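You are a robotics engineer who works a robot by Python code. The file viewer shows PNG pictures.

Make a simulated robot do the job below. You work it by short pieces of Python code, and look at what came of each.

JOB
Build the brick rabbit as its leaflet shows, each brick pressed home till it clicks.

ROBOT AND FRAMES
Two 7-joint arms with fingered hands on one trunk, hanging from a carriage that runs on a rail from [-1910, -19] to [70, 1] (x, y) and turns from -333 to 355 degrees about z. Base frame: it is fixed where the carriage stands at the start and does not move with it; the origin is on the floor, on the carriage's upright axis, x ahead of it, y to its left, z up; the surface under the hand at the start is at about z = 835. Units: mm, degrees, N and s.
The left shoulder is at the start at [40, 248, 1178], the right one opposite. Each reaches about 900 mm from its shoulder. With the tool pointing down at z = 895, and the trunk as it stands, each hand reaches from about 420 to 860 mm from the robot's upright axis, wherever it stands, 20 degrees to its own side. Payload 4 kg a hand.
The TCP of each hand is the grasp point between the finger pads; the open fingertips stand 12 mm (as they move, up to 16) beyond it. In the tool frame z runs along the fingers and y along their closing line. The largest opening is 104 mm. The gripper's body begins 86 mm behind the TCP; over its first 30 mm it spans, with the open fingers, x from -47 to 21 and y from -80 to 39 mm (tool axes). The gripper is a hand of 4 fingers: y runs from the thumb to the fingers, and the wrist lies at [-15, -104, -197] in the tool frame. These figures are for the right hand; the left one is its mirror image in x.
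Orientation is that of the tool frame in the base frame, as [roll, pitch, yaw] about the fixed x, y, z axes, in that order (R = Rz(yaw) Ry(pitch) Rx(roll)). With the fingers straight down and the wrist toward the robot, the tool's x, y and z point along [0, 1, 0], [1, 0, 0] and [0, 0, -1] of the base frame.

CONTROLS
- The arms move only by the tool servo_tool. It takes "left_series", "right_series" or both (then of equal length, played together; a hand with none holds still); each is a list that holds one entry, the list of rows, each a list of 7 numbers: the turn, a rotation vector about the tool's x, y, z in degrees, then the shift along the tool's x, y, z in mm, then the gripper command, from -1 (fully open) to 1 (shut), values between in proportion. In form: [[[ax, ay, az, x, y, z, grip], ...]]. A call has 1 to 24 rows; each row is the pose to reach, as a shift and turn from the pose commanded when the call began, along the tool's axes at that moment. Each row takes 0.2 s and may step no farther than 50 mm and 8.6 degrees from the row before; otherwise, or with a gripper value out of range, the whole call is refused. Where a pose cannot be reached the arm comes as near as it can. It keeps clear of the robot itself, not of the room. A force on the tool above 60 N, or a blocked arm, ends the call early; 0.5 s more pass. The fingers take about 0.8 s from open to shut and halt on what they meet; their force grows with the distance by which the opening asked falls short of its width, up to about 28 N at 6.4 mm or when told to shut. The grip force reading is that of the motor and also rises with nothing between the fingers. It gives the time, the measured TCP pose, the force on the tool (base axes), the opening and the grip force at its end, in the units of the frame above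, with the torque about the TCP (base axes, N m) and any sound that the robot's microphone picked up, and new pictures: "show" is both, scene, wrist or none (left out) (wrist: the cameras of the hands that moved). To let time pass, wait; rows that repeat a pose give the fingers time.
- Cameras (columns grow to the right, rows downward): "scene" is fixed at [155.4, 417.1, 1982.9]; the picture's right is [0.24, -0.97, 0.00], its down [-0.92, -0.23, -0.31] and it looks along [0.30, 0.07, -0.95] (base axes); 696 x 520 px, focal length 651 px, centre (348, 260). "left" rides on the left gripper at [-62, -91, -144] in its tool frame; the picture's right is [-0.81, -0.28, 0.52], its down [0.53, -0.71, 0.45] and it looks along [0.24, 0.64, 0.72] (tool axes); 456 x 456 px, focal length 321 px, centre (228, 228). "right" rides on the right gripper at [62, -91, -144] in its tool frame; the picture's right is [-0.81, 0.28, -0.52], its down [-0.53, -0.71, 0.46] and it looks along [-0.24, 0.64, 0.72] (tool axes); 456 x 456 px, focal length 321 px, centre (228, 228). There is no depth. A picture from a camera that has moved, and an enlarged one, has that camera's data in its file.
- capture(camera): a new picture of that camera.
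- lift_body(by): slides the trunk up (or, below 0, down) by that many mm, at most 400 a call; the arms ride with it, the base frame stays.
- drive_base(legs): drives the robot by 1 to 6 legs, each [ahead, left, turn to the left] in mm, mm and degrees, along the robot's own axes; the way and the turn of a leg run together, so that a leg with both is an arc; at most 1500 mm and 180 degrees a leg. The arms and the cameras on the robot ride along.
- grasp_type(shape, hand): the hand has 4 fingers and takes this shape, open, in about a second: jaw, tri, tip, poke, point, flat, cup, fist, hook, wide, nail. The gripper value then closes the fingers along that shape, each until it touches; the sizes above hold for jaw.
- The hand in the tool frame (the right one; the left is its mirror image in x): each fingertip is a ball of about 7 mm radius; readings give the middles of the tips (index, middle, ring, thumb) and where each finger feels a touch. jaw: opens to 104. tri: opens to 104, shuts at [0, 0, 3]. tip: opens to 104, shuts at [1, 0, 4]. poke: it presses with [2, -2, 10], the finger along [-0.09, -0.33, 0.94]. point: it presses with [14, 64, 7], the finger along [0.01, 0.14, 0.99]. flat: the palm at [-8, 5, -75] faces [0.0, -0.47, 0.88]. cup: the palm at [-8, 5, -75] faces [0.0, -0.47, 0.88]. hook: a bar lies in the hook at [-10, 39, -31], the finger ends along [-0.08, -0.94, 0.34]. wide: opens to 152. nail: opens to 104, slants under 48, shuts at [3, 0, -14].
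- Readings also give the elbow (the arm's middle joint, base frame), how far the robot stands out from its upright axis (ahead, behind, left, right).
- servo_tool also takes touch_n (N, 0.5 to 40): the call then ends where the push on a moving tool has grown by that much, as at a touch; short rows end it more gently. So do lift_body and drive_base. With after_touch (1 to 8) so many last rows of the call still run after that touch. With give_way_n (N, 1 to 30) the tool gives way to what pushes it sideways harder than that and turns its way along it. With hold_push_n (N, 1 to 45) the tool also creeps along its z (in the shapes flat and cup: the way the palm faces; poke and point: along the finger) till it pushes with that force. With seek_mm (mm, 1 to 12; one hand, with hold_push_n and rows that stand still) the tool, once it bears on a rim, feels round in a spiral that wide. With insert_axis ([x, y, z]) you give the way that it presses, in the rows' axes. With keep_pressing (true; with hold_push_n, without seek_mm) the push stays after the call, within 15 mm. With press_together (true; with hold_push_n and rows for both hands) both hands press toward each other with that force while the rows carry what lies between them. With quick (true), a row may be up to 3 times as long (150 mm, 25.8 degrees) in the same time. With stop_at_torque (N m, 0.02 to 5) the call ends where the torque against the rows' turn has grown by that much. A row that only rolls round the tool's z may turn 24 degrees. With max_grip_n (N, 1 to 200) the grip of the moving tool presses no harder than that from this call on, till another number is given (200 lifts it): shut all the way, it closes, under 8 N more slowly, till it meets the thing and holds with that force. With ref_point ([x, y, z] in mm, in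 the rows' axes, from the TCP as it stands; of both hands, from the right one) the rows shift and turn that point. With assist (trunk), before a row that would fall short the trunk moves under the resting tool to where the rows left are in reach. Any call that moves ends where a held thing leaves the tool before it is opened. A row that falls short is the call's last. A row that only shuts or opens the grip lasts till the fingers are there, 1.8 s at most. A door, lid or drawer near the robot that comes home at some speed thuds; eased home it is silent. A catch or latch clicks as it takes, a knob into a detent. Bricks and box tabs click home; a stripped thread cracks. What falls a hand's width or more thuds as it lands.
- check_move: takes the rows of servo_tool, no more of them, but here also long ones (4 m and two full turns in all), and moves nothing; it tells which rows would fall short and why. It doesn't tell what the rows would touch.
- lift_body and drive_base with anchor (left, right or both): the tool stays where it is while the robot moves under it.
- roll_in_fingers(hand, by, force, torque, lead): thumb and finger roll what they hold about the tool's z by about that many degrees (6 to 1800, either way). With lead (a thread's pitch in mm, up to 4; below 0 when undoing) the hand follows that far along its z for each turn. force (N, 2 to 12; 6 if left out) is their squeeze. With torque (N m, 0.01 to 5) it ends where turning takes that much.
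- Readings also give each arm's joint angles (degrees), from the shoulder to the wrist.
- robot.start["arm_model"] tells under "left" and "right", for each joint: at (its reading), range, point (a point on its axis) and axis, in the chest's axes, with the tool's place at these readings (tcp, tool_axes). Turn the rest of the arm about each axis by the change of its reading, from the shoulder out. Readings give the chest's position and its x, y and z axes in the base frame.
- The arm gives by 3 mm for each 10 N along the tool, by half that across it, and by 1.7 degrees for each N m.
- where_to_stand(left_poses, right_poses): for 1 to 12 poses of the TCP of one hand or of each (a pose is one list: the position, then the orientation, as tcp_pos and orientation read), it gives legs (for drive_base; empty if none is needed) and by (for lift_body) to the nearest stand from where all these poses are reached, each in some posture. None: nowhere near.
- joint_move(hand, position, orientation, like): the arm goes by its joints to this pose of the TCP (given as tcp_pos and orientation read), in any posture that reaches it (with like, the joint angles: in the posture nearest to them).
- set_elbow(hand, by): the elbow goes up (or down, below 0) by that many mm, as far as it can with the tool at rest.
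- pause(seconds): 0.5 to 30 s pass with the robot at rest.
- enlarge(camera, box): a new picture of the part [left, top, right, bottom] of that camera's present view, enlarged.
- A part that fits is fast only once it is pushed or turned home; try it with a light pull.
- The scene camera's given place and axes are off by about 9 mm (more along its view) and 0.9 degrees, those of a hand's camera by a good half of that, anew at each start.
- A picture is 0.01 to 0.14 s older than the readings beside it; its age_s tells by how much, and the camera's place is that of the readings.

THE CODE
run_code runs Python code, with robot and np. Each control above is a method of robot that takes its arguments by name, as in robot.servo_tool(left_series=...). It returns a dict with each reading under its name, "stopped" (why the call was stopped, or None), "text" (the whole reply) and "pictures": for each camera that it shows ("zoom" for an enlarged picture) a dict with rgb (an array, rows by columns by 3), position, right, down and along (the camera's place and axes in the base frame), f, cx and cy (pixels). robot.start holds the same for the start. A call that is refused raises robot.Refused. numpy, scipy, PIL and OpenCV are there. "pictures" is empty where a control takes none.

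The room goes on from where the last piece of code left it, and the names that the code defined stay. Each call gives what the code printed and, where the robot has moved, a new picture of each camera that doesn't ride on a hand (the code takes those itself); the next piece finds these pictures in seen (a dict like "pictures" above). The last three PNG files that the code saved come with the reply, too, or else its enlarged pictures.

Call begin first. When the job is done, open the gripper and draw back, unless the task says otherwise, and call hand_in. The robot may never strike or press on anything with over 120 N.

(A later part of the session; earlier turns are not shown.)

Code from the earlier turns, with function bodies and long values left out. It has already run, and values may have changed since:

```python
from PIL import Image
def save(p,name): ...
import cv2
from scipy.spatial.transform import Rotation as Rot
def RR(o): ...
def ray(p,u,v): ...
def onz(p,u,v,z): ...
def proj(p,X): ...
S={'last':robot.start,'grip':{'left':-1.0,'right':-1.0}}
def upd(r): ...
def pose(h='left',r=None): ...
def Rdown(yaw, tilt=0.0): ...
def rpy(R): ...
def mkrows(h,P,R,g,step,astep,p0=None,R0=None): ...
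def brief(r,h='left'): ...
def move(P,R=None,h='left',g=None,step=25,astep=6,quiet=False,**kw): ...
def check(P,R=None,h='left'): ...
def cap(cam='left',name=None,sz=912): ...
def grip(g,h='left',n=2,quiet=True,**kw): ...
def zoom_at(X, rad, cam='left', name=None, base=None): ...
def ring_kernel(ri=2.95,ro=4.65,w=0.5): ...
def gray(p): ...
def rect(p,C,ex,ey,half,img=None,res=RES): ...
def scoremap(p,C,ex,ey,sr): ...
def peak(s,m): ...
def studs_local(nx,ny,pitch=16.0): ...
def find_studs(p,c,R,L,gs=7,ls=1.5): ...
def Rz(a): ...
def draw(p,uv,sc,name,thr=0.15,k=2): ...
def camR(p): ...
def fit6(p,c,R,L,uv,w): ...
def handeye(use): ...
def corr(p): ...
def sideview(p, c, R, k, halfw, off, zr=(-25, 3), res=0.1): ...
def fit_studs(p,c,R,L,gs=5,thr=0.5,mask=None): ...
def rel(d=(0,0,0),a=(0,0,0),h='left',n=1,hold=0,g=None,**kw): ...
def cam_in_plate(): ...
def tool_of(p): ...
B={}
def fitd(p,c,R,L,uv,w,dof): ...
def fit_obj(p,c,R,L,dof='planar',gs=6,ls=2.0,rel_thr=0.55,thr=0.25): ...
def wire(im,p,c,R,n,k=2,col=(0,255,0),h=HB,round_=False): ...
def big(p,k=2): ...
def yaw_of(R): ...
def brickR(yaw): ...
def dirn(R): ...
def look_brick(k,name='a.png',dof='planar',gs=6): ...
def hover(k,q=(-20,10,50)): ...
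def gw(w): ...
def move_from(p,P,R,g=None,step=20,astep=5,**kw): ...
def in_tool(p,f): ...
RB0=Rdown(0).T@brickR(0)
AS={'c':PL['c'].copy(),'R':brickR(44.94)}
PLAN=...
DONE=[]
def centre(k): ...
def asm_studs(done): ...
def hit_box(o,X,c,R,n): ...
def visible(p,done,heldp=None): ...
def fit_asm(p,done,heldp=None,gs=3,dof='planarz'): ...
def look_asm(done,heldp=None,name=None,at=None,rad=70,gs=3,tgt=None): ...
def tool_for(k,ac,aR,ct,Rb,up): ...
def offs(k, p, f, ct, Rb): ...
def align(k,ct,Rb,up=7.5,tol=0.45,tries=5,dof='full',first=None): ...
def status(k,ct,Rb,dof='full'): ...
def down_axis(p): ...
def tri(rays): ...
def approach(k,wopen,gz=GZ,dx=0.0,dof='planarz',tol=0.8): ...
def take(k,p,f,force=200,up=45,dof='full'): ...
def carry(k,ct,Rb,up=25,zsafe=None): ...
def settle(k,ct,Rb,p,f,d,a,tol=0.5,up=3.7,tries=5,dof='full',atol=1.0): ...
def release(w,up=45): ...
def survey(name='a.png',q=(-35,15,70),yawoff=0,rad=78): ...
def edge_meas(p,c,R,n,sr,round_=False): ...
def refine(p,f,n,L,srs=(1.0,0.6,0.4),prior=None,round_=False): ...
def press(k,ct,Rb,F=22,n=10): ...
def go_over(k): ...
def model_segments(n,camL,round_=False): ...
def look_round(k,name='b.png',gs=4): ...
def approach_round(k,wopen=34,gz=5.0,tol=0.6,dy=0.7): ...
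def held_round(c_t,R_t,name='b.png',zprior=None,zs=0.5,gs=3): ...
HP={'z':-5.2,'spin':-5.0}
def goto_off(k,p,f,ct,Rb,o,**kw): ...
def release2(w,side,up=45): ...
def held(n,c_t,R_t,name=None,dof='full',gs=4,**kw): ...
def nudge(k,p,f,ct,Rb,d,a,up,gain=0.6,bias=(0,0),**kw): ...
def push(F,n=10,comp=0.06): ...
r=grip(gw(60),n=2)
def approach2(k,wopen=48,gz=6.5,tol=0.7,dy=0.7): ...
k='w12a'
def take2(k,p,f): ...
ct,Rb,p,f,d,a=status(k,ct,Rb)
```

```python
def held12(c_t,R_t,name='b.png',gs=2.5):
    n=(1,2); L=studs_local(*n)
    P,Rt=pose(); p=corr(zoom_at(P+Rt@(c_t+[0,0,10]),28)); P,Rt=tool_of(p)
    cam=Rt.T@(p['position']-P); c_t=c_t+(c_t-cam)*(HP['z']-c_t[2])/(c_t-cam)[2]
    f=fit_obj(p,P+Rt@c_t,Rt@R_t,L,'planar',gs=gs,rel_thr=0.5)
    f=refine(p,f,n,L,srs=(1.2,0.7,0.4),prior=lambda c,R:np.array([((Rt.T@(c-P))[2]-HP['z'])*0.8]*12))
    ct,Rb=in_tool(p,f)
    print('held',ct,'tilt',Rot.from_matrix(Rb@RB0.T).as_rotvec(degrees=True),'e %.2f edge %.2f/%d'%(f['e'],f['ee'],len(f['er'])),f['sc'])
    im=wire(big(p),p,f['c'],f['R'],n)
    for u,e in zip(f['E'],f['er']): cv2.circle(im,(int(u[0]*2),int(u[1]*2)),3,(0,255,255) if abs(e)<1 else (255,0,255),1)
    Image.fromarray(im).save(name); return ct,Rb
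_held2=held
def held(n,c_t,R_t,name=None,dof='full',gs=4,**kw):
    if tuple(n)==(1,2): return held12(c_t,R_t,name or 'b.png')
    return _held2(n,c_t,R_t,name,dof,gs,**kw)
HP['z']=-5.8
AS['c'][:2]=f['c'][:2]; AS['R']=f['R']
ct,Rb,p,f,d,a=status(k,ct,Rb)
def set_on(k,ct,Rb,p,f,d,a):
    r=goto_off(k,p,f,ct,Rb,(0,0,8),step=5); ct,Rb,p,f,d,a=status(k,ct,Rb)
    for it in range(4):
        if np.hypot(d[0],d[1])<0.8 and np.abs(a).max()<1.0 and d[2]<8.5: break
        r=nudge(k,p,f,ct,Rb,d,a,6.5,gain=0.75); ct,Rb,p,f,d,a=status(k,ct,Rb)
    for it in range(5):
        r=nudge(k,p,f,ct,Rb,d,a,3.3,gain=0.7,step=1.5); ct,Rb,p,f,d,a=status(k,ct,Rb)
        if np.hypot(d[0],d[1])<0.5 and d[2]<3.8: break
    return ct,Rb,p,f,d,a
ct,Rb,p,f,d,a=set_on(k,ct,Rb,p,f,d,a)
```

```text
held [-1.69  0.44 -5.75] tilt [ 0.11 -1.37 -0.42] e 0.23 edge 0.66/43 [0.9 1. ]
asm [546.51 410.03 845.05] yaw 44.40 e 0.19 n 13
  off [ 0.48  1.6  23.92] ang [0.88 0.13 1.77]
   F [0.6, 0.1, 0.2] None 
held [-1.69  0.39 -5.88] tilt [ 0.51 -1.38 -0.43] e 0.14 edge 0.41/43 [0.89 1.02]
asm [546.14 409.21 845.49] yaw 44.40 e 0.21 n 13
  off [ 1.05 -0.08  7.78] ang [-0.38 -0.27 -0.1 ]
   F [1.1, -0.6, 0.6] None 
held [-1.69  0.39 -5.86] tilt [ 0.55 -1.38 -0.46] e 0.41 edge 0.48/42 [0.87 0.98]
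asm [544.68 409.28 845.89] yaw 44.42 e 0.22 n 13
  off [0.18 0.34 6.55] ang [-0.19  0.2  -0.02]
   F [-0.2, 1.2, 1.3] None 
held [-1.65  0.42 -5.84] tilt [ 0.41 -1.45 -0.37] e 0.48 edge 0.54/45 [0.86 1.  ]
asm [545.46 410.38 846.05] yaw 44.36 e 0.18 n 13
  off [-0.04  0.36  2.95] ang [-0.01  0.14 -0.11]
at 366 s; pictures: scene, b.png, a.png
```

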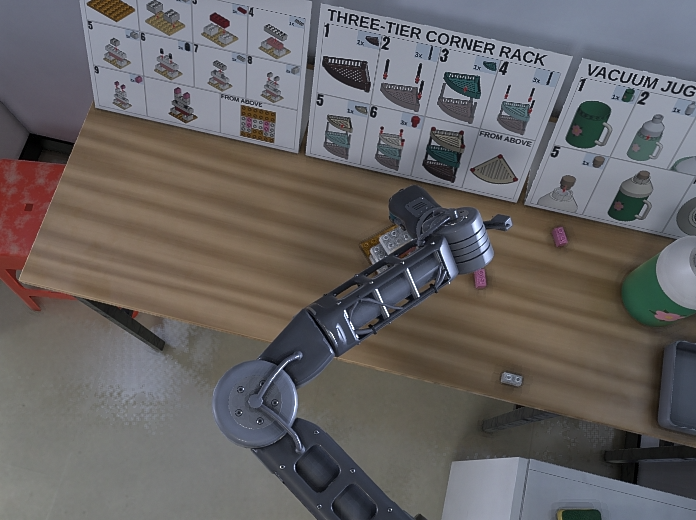

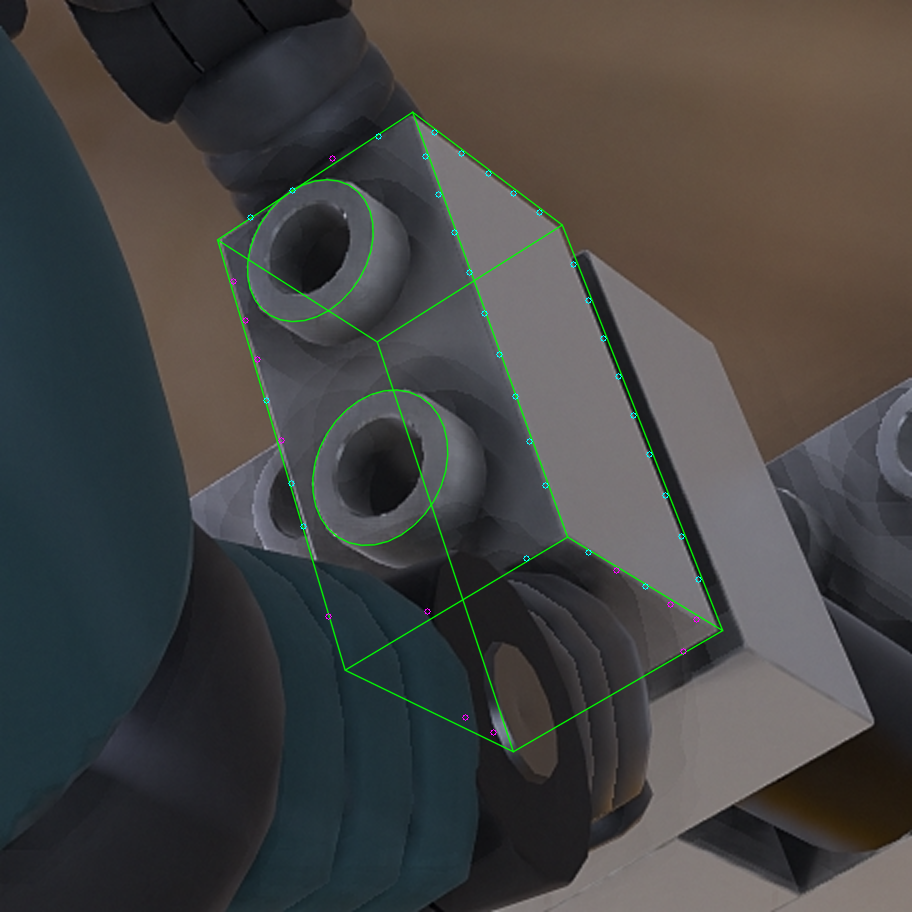

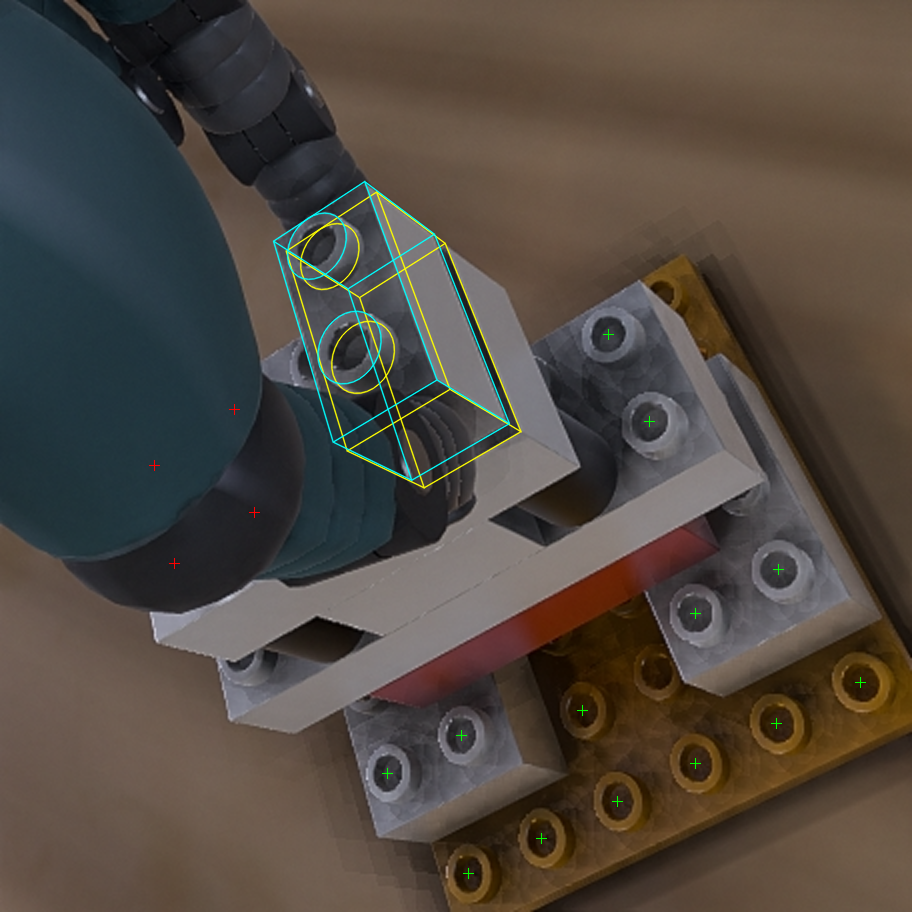

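```python
r=push(12,n=8,comp=0.12); HP['z']-=1.3
ct,Rb,p,f,d,a=status(k,ct,Rb)
if 'click' in r['text'] and d[2]<0.8:
    AS['c'][:2]=f['c'][:2]; AS['R']=f['R']
    release2(48,0); DONE.append(k); p,f=survey('c.png')
```

```text
t=367.3 pos=[562.1, 393.7, 953.1] ori=[179.3, -1.2, 133.9] F=[-1.1, -0.8, 12.1] T=[-0.03, 0.03, 0.03] w=27.1 gf=16.7 stop=None | left_touch: [[-2.2, 16.1, 4.7], -, -, [-0.3, -16.4, 3.2]] | left joints allow a turn about the tool's z of: [230.0, -110.0] | heard: click
held [-1.46 -0.03 -7.19] tilt [ 0.51 -1.32 -0.31] e 0.23 edge 0.56/44 [0.89 0.98]
asm [546.33 409.84 845.77] yaw 44.34 e 0.19 n 13
  off [-0.2   0.72 -1.1 ] ang [ 0.16 -0.12 -0.22]
 eased [0.5, 0.4, 5.0]
t=370.2 pos=[562.5, 394.1, 953.8] ori=[179.5, -1.4, 133.9] F=[0.5, 0.0, -0.4] T=[0.01, 0.01, 0.01] w=48.2 gf=0.2 stop=None | left joints allow a turn about the tool's z of: [220.0, -110.0]
t=371.8 pos=[558.5, 392.9, 994.0] ori=[179.5, -1.4, 133.9] F=[0.2, 0.4, -0.9] T=[-0.01, -0.03, 0.06] w=47.7 gf=0.0 stop=None | left joints allow a turn about the tool's z of: [220.0, -110.0]
asm [544.82 408.83 845.58] yaw 43.96 e 0.23 n 20
level 0 side -1 height error -0.0
level 0 side 1 height error 0.0
level 1 side -1 height error [0.1 0.1]
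level 1 side 1 height error [0.1 0.3]
level 3 side 1 height error [-0.2  0.1]
level 5 side -1 height error [-0.2 -0.1 -0.2 -0.2]
level 5 side 1 height error [-0.2 -0.1]
level 6 side 1 height error [-0.2]
at 373 s; pictures: scene, b.png, a.png, c.png
```

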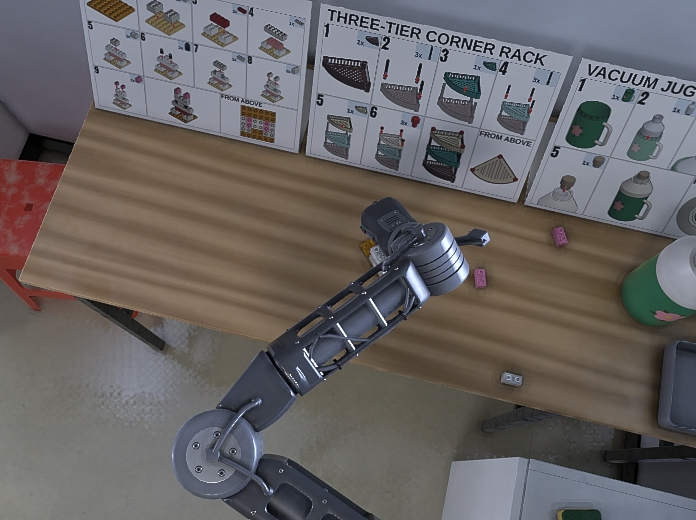

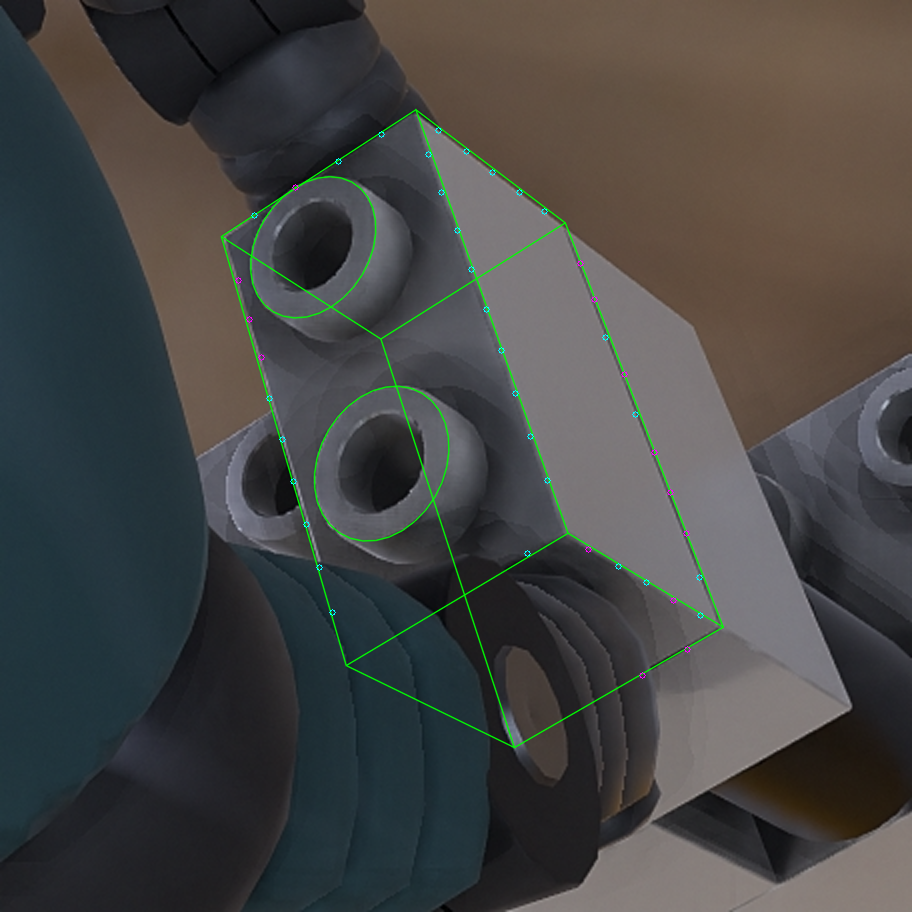

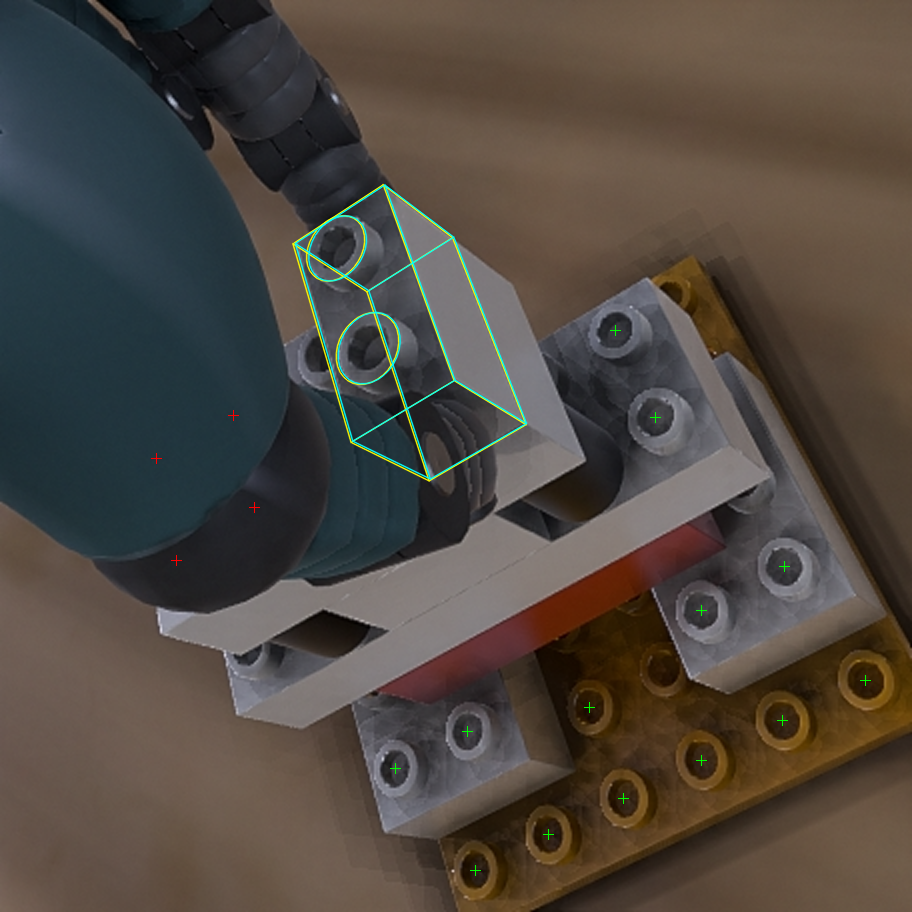

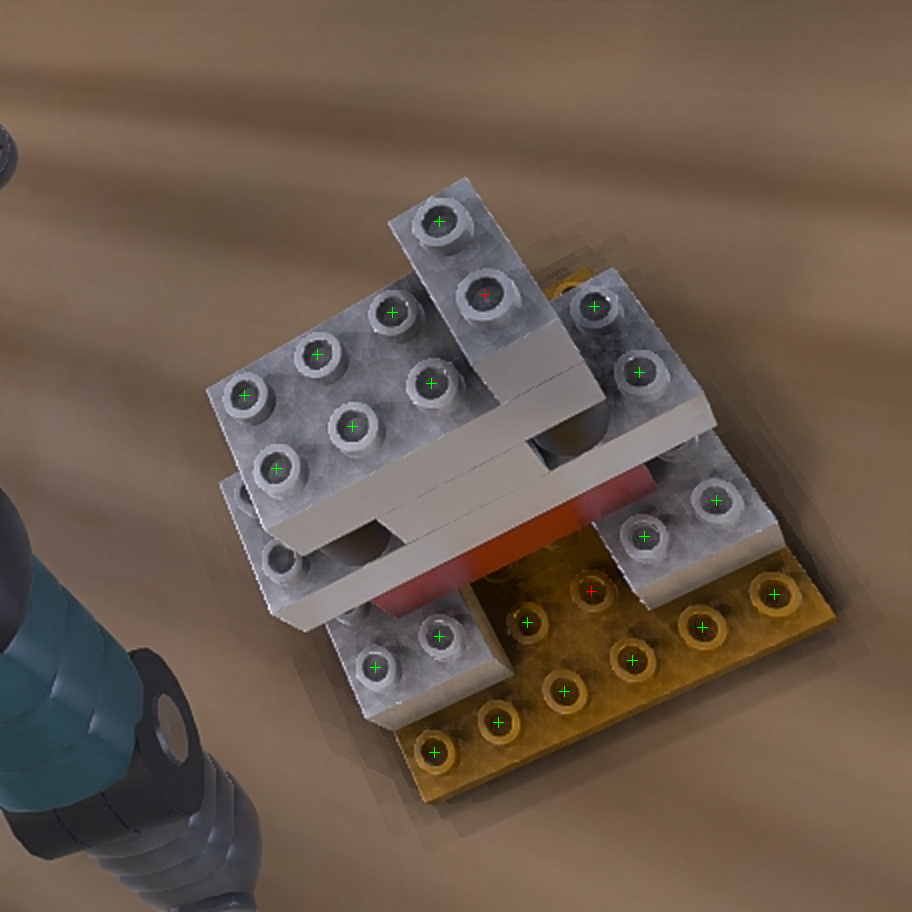

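```python
k='w12b'; B[k]['c']=np.array([368.5,161,858.4])
r=grip(gw(60),n=2)
r=move([430,220,1010],Rdown(10)); print(r['left_elbow'],r['left_joint angles'])
for yaw in (91.2,-88.8):
    B[k]['yaw']=yaw; P,R=hover(k,(-15,8,42))
    print(yaw,check([*P[:2],1000],R),'\n',check(B[k]['c']-[0,0,6],R))
```

```text
t=376.4 pos=[431.8, 218.1, 1010.2] ori=[-179.9, 0.5, 100.1] F=[-0.3, 0.0, 0.5] T=[-0.02, -0.03, 0.01] w=59.1 gf=0.0 stop=None | left joints allow a turn about the tool's z of: [240.0, -110.0]
[184.1, 534.9, 1207.9] [111.2, 67.9, -101.9, 139.6, 64.5, -83.5, 83.5]
91.2 every row is in reach
left fingertips at the last pose, as now bent (base frame): [[352.0, 190.0, 998.0], [344.0, 149.0, 1049.0], [328.0, 145.0, 1057.0], [354.0, 115.0, 999.0]] 
 left hand would fall short: row 10 (row 10: joint 6, 7 at its end (1 is at the shoulder); short by 19.0 mm and 9.0 degrees; another posture of the arm reaches the last pose; with assist the robot looks for a place from which the rows are in reach)
left fingertips at the last pose, as now bent (base frame): [[367.0, 199.0, 851.0], [359.0, 158.0, 902.0], [343.0, 154.0, 910.0], [369.0, 124.0, 852.0]]
-88.8 every row is in reach
left fingertips at the last pose, as now bent (base frame): [[384.0, 133.0, 998.0], [392.0, 174.0, 1050.0], [408.0, 177.0, 1058.0], [382.0, 208.0, 1000.0]] 
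 every row is in reach
left fingertips at the last pose, as now bent (base frame): [[369.0, 125.0, 851.0], [377.0, 166.0, 902.0], [393.0, 169.0, 910.0], [367.0, 200.0, 852.0]]
at 376 s; pictures: scene
```

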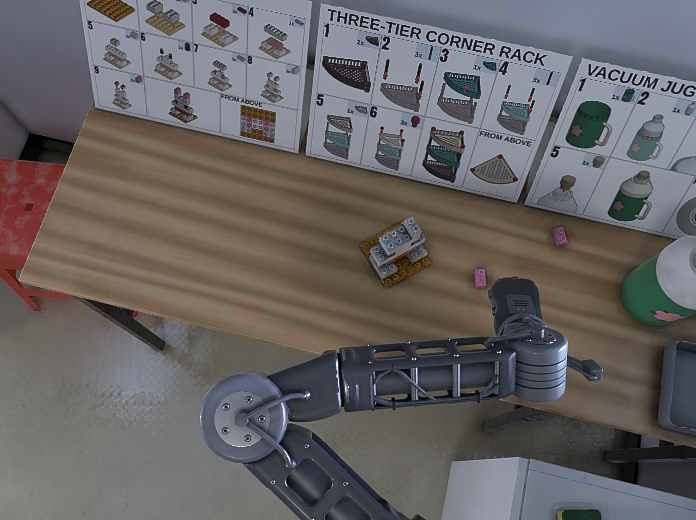

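```python
B[k]['yaw']=-88.8
go_over(k)
p,f=approach2(k)
```

```text
t=380.2 pos=[388.3, 169.6, 1012.9] ori=[-180.0, -0.4, 1.0] F=[-0.6, 0.5, -0.3] T=[-0.05, 0.03, -0.05] w=59.1 gf=0.0 stop=None | left joints allow a turn about the tool's z of: [160.0, -60.0]
t=381.7 pos=[380.7, 170.3, 900.6] ori=[179.9, 0.2, 1.2] F=[-1.0, -0.1, 0.0] T=[0.0, 0.01, 0.01] w=55.3 gf=0.0 stop=None | left joints allow a turn about the tool's z of: [160.0, -50.0]
w12b [368.16 160.46 858.4 ] yaw -89.10 e 0.08 2 [1.01 0.81]
  in tool [-11.12   8.78  41.95]
w12b [368.15 160.44 858.4 ] yaw -89.11 e 0.11 2 [0.99 0.87]
  in tool [-11.13   8.79  41.95]
t=382.6 pos=[368.7, 160.4, 872.4] ori=[179.9, 0.2, 1.2] F=[-0.2, -0.1, 0.5] T=[0.01, 0.02, 0.0] w=47.5 gf=0.0 stop=None | left joints allow a turn about the tool's z of: [170.0, -50.0]
w12b [368.14 159.9  858.4 ] yaw -89.07 e 0.37 2 [0.81 0.62]
  in tool [ 0.9   0.22 16.19]
t=383.9 pos=[371.3, 162.6, 850.8] ori=[-179.4, -0.1, 1.1] F=[0.1, 0.3, 0.8] T=[0.01, 0.02, 0.04] w=47.4 gf=0.1 stop=None | left joints allow a turn about the tool's z of: [170.0, -60.0]
w12b [367.62 160.63 858.4 ] yaw -89.09 e 0.22 2 [0.69 0.43]
  in tool [-1.17  1.42 -8.58]
w12b [366.83 161.15 858.4 ] yaw -89.13 e 0.43 2 [0.67 0.41]
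  in tool [-1.46 -1.46 -7.34]
w12b [367.35 159.74 858.4 ] yaw -89.21 e 0.26 2 [0.66 0.39]
  in tool [ 0.43 -0.41 -6.86]
[184.8, 540.4, 1149.9] [87.1, 68.7, -106.7, 126.4, 101.9, -44.8, -42.6]
at 385 s; pictures: scene, a.png, b.png
```

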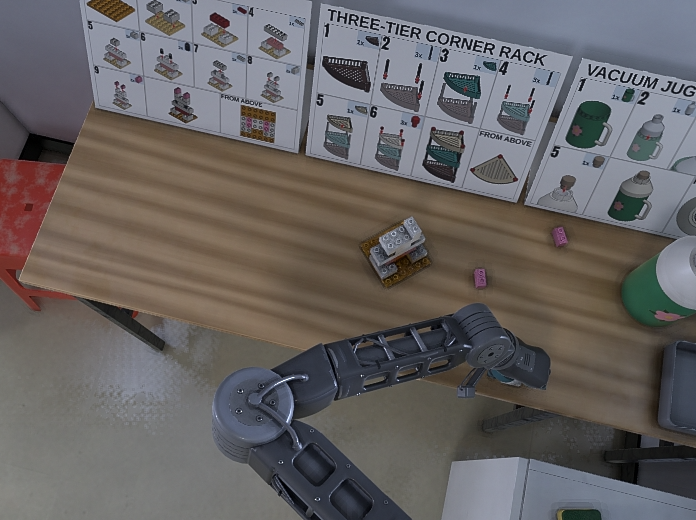

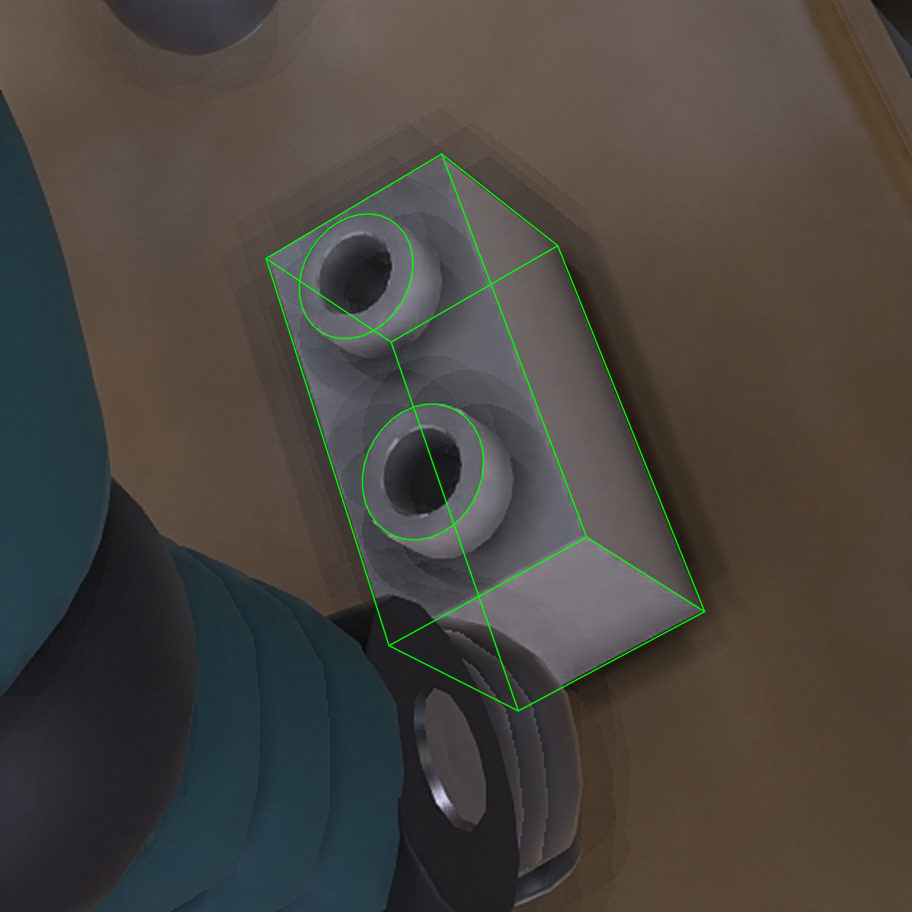

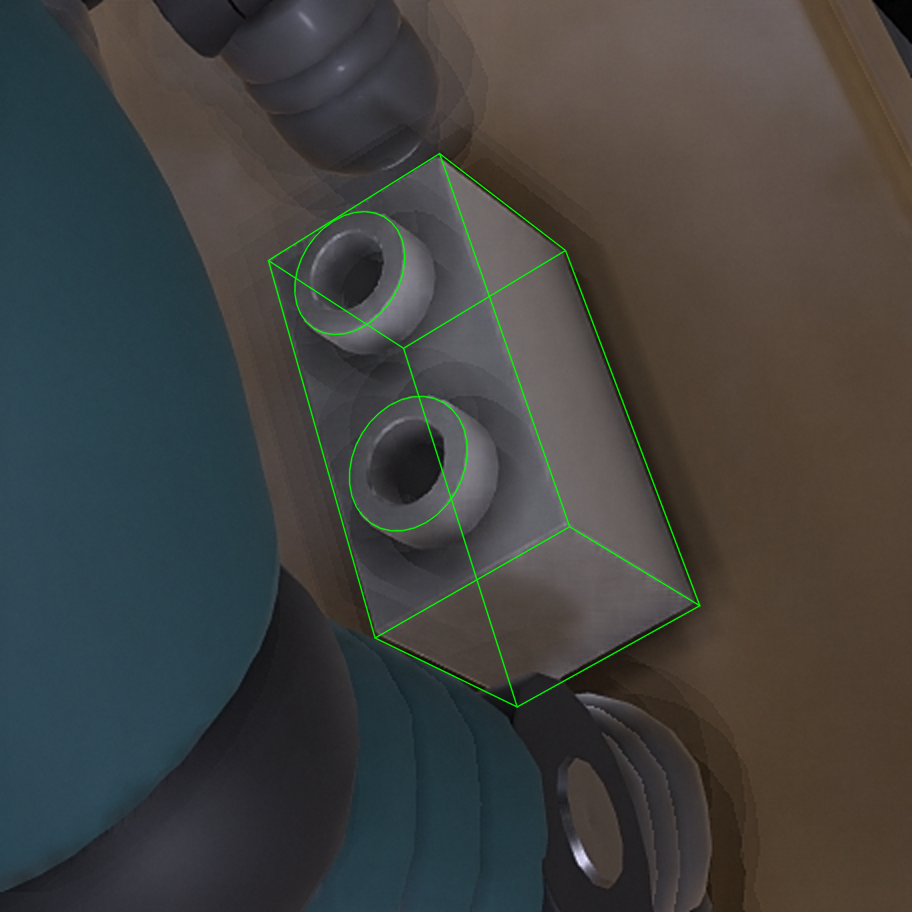

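```python
HP['z']=float(in_tool(p,f)[0][2])-0.1
ct,Rb=take2(k,p,f)
carry(k,ct,Rb,up=30)
ct,Rb,p,f,d,a=status(k,ct,Rb)
assert np.abs(d[:2]).max()<6 and f['n']>=6 and np.abs(a).max()<6
AS['c'][:2]=f['c'][:2]; AS['R']=f['R']
ct,Rb,p,f,d,a=set_on(k,ct,Rb,p,f,d,a)
```

```text
t=387.7 pos=[369.7, 160.8, 851.9] ori=[-179.7, -0.2, 0.9] F=[-1.1, -0.4, 0.4] T=[0.01, -0.01, -0.02] w=26.6 gf=16.9 stop=None | left_touch: [[-1.7, 14.7, 4.1], -, -, [0.2, -15.9, 3.1]] | left joints allow a turn about the tool's z of: [170.0, -60.0]
t=389.2 pos=[370.2, 160.3, 892.3] ori=[-179.7, -0.3, 0.9] F=[-0.3, 0.6, -0.8] T=[-0.01, -0.02, 0.02] w=25.7 gf=16.8 stop=None | left_touch: [[-1.8, 15.9, 3.8], -, -, [-1.0, -16.7, 3.1]] | left joints allow a turn about the tool's z of: [170.0, -50.0]
held [-0.38 -0.35 -6.94] tilt [ 1.03 -1.05  2.83] e 0.56 edge 0.48/44 [0.69 0.69]
held [-0.38 -0.35 -6.93] tilt [ 1.11 -1.05  2.81] e 0.21 edge 0.30/42 [0.67 0.66]
t=395.6 pos=[530.4, 425.9, 1004.6] ori=[179.1, -0.8, 136.9] F=[0.9, 0.7, -0.4] T=[-0.01, 0.01, 0.01] w=25.2 gf=16.7 stop=None | left_touch: [[-1.4, 15.2, 3.8], -, -, [-1.9, -15.9, 2.6]] | left joints allow a turn about the tool's z of: [230.0, -110.0]
t=396.9 pos=[527.2, 426.9, 984.1] ori=[178.7, -1.3, 136.8] F=[0.1, 0.6, 0.3] T=[-0.01, -0.01, 0.01] w=25.2 gf=16.8 stop=None | left_touch: [[-0.5, 14.9, 3.6], -, -, [-0.4, -16.8, 2.6]] | left joints allow a turn about the tool's z of: [230.0, -110.0]
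[155.0, 553.0, 1182.1] [104.4, 74.5, -103.1, 114.0, 55.6, -87.8, 86.4]
held [ 0.16 -0.76 -6.95] tilt [ 0.63 -0.69  0.8 ] e 0.66 edge 0.43/41 [0.88 0.99]
asm [543.32 408.54 845.44] yaw 44.14 e 0.16 n 18
  off [-1.61 -0.86 29.5 ] ang [0.57 0.52 1.98]
   F [0.6, -0.2, 0.6] None 
held [ 0.1  -0.8  -6.98] tilt [ 0.7  -0.72  0.69] e 0.23 edge 0.64/41 [0.93 0.97]
asm [546.09 409.54 846.37] yaw 43.94 e 0.27 n 15
  off [ 0.73 -1.08  7.53] ang [ 0.03 -0.12 -0.06]
   F [0.3, -1.0, 0.7] None 
held [ 0.11 -0.8  -6.99] tilt [ 0.66 -0.7   0.7 ] e 0.24 edge 0.63/41 [0.88 0.95]
asm [546.22 409.35 845.12] yaw 44.05 e 0.25 n 16
  off [-0.71 -0.41  6.99] ang [ 0.15 -0.21 -0.07]
   F [-0.2, -0.1, 0.3] None 
held [ 0.09 -0.8  -6.99] tilt [ 0.69 -0.7   0.68] e 0.17 edge 0.38/40 [0.91 1.02]
asm [545.31 409.27 846.13] yaw 44.05 e 0.31 n 17
  off [-0.31  0.1   6.85] ang [-0.37  0.09  0.01]
   F [0.4, 0.7, 0.8] None 
held [-0.04 -0.67 -6.98] tilt [0.8  0.43 0.74] e 0.24 edge 0.39/39 [0.89 1.  ]
asm [546.16 409.96 846.37] yaw 43.99 e 0.38 n 16
  off [0.76 0.29 3.51] ang [ 0.18  1.43 -0.03]
   F [-1.2, -0.6, 0.1] None 
held [-0.65 -1.   -7.  ] tilt [ 0.63 -0.73 -1.26] e 0.36 edge 0.40/40 [0.86 0.95]
asm [546.63 408.5  845.92] yaw 45.13 e 0.42 n 17
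  off [-0.05  0.17  3.28] ang [ 0.01 -1.25  0.79]
at 401 s; pictures: scene, b.png, a.png
```

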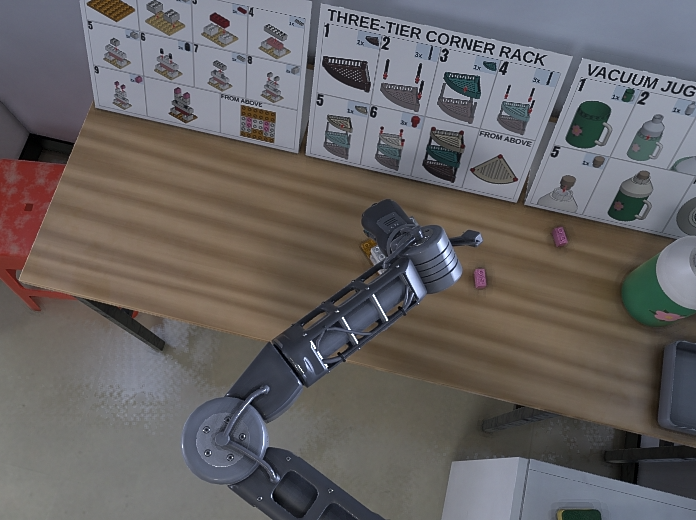

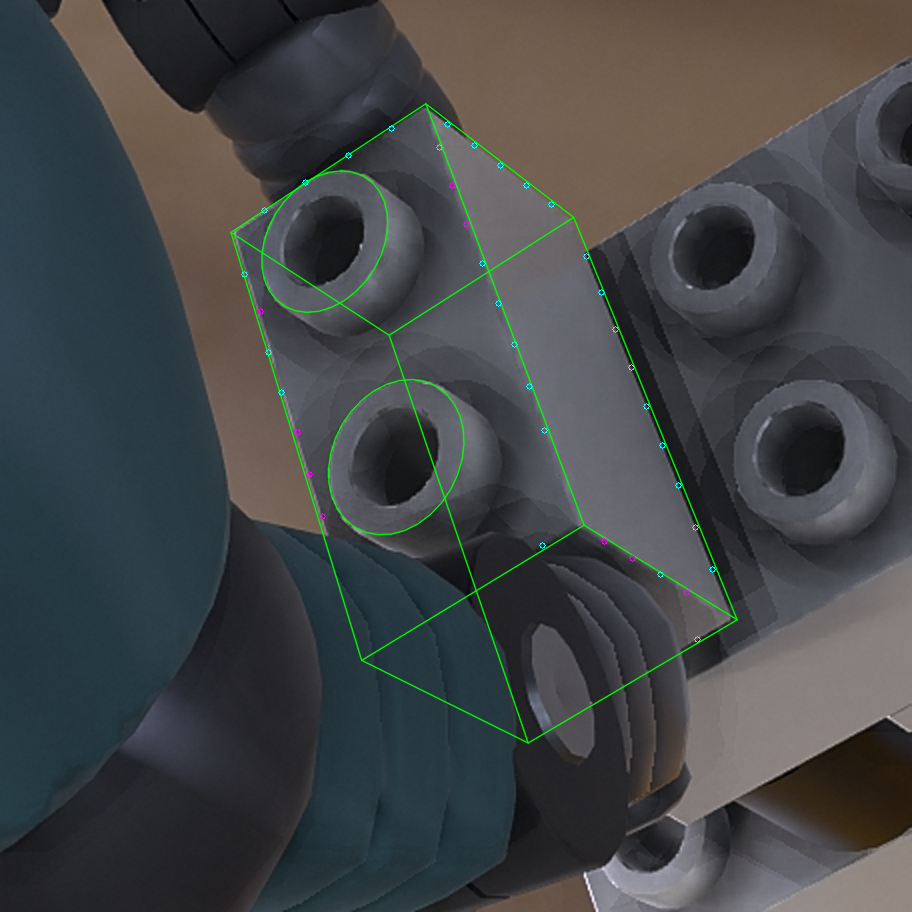

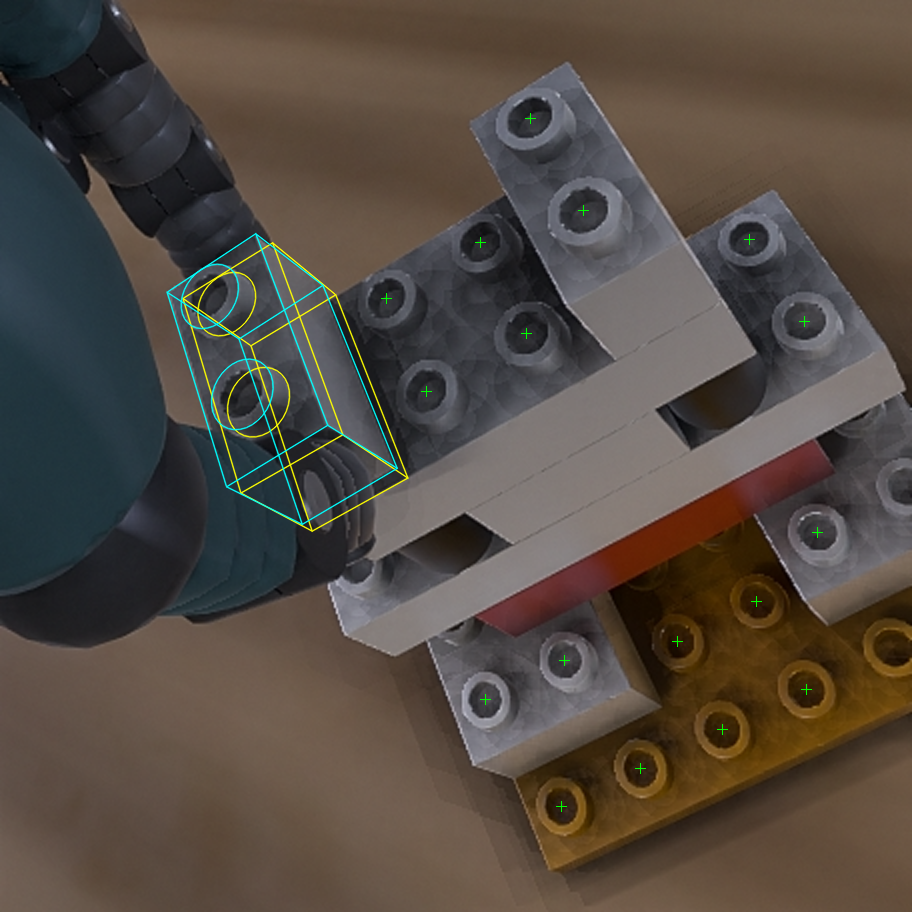

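```python
AS['c'][:2]=f['c'][:2]; AS['R']=f['R']
r=push(12,n=8,comp=0.12); HP['z']-=1.5
ct,Rb,p,f,d,a=status(k,ct,Rb)
if 'click' in r['text'] and d[2]<0.8:
    AS['c'][:2]=f['c'][:2]; AS['R']=f['R']
    release2(48,0); DONE.append(k); p,f=survey('c.png')
```

```text
t=402.9 pos=[529.4, 427.8, 951.9] ori=[179.2, 0.9, 134.6] F=[-0.9, -1.3, 10.7] T=[-0.05, -0.01, 0.04] w=26.3 gf=17.3 stop=None | left_touch: [[-1.8, 15.0, 4.2], -, -, [-0.9, -16.8, 3.5]] | left joints allow a turn about the tool's z of: [230.0, -100.0] | heard: click
held [-0.7  -1.29 -8.44] tilt [ 0.8   0.73 -1.17] e 0.04 edge 0.53/38 [0.88 1.05]
asm [544.49 408.4  845.7 ] yaw 45.24 e 0.19 n 17
  off [-0.04  0.14 -0.34] ang [ 0.05 -0.18  0.54]
 eased [1.6, -0.5, 6.1]
t=406.0 pos=[529.8, 426.7, 953.3] ori=[179.2, 0.8, 134.6] F=[0.4, -0.2, -0.2] T=[-0.01, 0.0, 0.01] w=47.7 gf=0.0 stop=None | left joints allow a turn about the tool's z of: [230.0, -100.0]
t=407.7 pos=[529.9, 429.2, 995.4] ori=[179.7, 0.7, 134.6] F=[-0.3, 0.2, 0.2] T=[0.0, -0.03, 0.02] w=47.7 gf=0.1 stop=None | left joints allow a turn about the tool's z of: [230.0, -110.0]
asm [545.48 408.69 846.26] yaw 44.89 e 0.26 n 21
level 0 side -1 height error -0.0
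level 0 side 1 height error -0.0
level 1 side -1 height error [ 0. -0.]
level 1 side 1 height error [-0.1  0.1]
level 3 side 1 height error [-0.2 -0.1]
level 5 side -1 height error [-0.4 -0.2]
level 5 side 1 height error [-0.3 -0.1]
level 6 side -1 height error [-0.4 -0.2]
level 6 side 1 height error [-0.4 -0.4]
at 410 s; pictures: scene, b.png, a.png, c.png
```

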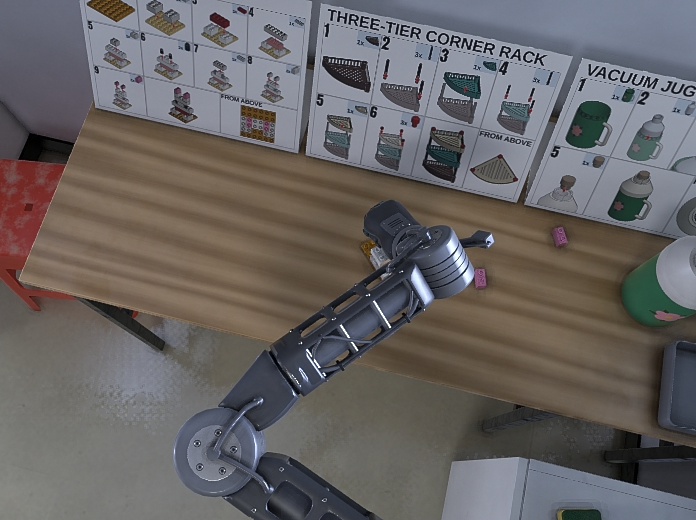

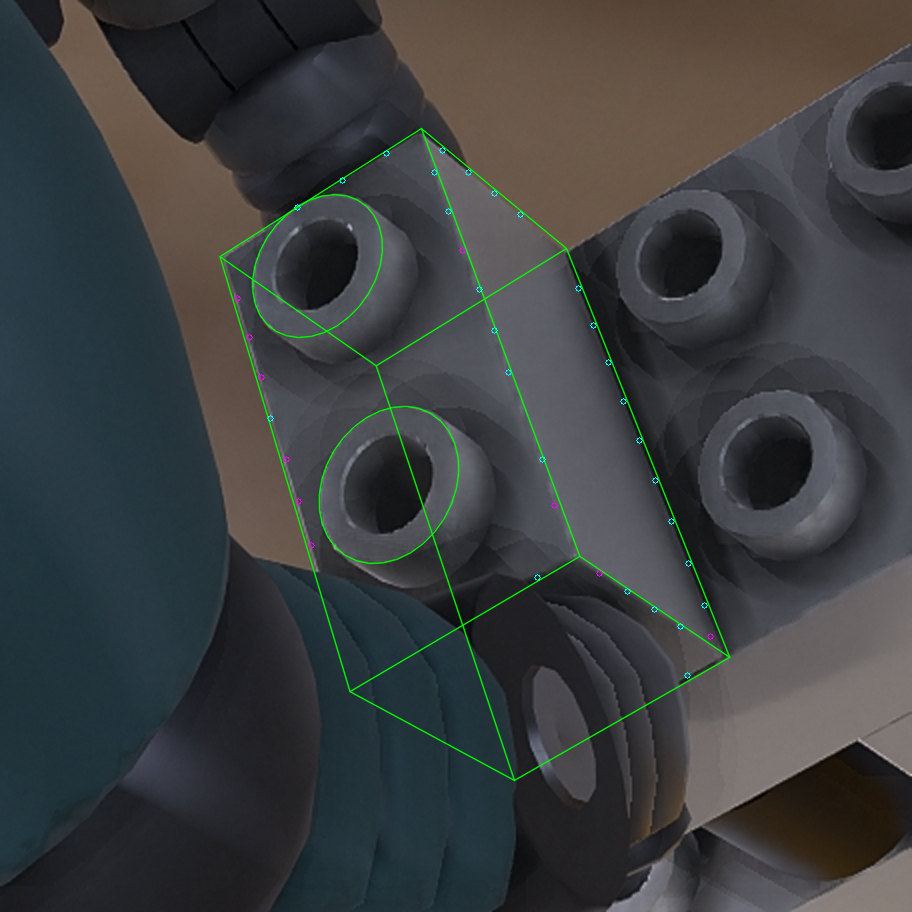

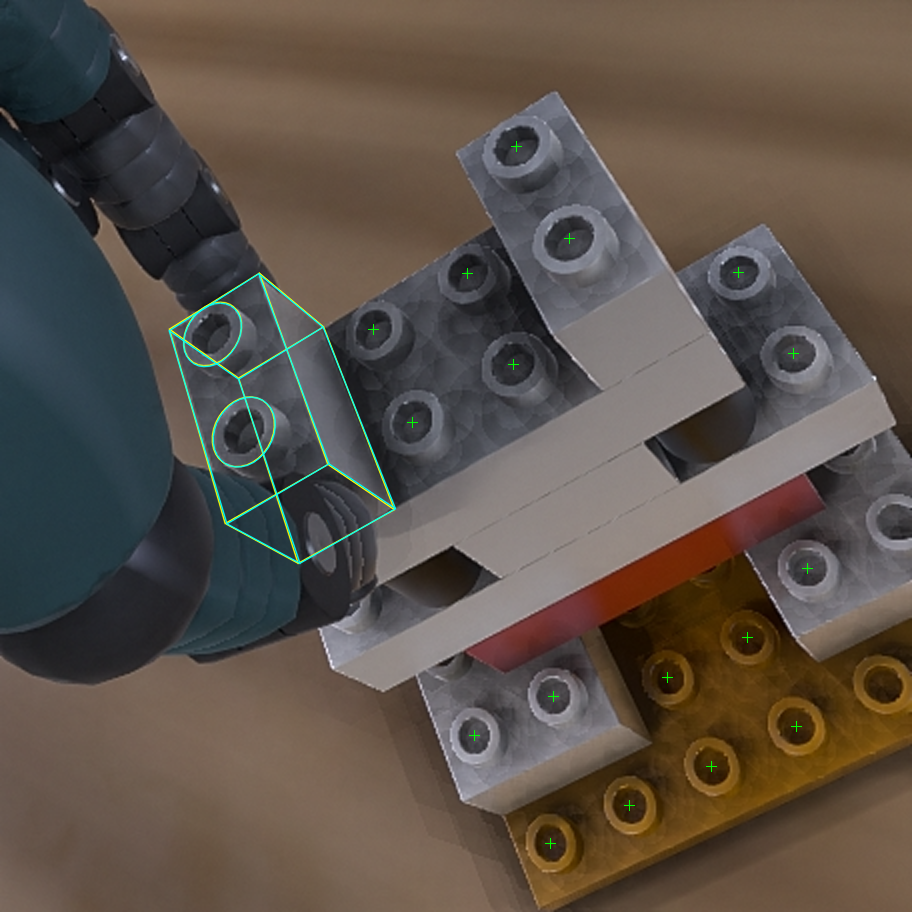

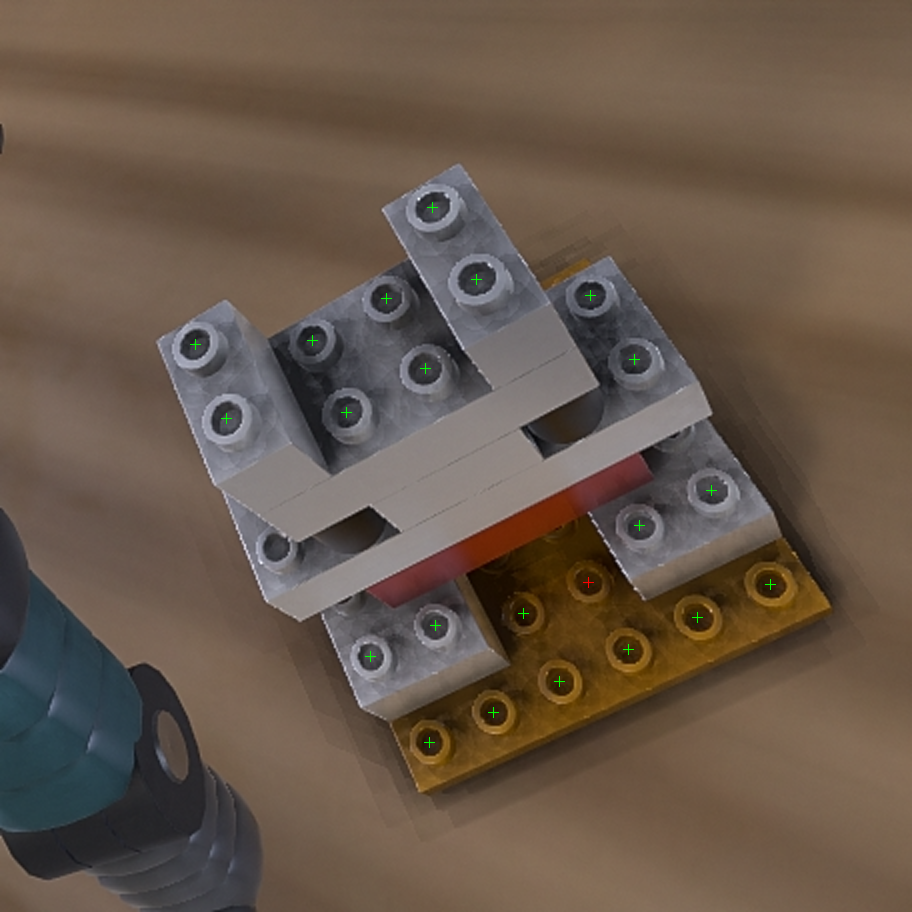

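```python
k='pinkA'; B[k]['c']=np.array([535.5,247.5,858.4]); B[k]['yaw']=21
r=grip(gw(60),n=2)
go_over(k)
p,f=approach2(k)
```

```text
t=415.4 pos=[518.4, 262.8, 1008.5] ori=[179.9, -0.3, 111.0] F=[-0.2, -0.1, 0.4] T=[0.08, 0.02, 0.01] w=59.1 gf=0.0 stop=None | left joints allow a turn about the tool's z of: [230.0, -120.0]
t=416.9 pos=[521.0, 258.7, 898.2] ori=[-179.7, 0.3, 111.1] F=[-0.8, -0.1, -0.6] T=[-0.01, -0.01, -0.01] w=54.4 gf=0.0 stop=None | left joints allow a turn about the tool's z of: [230.0, -100.0]
pinkA [535.17 247.27 858.4 ] yaw 17.42 e 0.38 2 [0.98 0.98]
  in tool [-14.96  10.31  39.95]
pinkA [535.16 247.28 858.4 ] yaw 17.42 e 0.40 2 [0.94 1.01]
  in tool [-14.95  10.3   39.95]
t=417.9 pos=[536.8, 246.9, 873.8] ori=[-179.8, -0.1, 107.1] F=[0.3, 0.6, 0.7] T=[0.04, 0.0, 0.02] w=47.0 gf=0.0 stop=None | left joints allow a turn about the tool's z of: [230.0, -100.0]
pinkA [534.92 247.98 858.4 ] yaw 17.41 e 0.04 2 [0.94 0.95]
  in tool [ 0.62 -0.35 14.56]
t=419.1 pos=[537.3, 247.6, 852.9] ori=[-179.9, -0.1, 107.1] F=[-0.2, 0.0, -0.6] T=[-0.01, 0.02, 0.0] w=47.0 gf=0.1 stop=None | left joints allow a turn about the tool's z of: [230.0, -100.0]
pinkA [535.17 248.08 858.4 ] yaw 17.35 e 0.22 2 [0.85 0.82]
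  in tool [ 0.64 -0.84 -5.95]
[237.2, 506.8, 1154.3] [90.8, 57.7, -108.6, 116.6, 43.4, -69.5, 89.7]
at 419 s; pictures: scene, a.png, b.png
```

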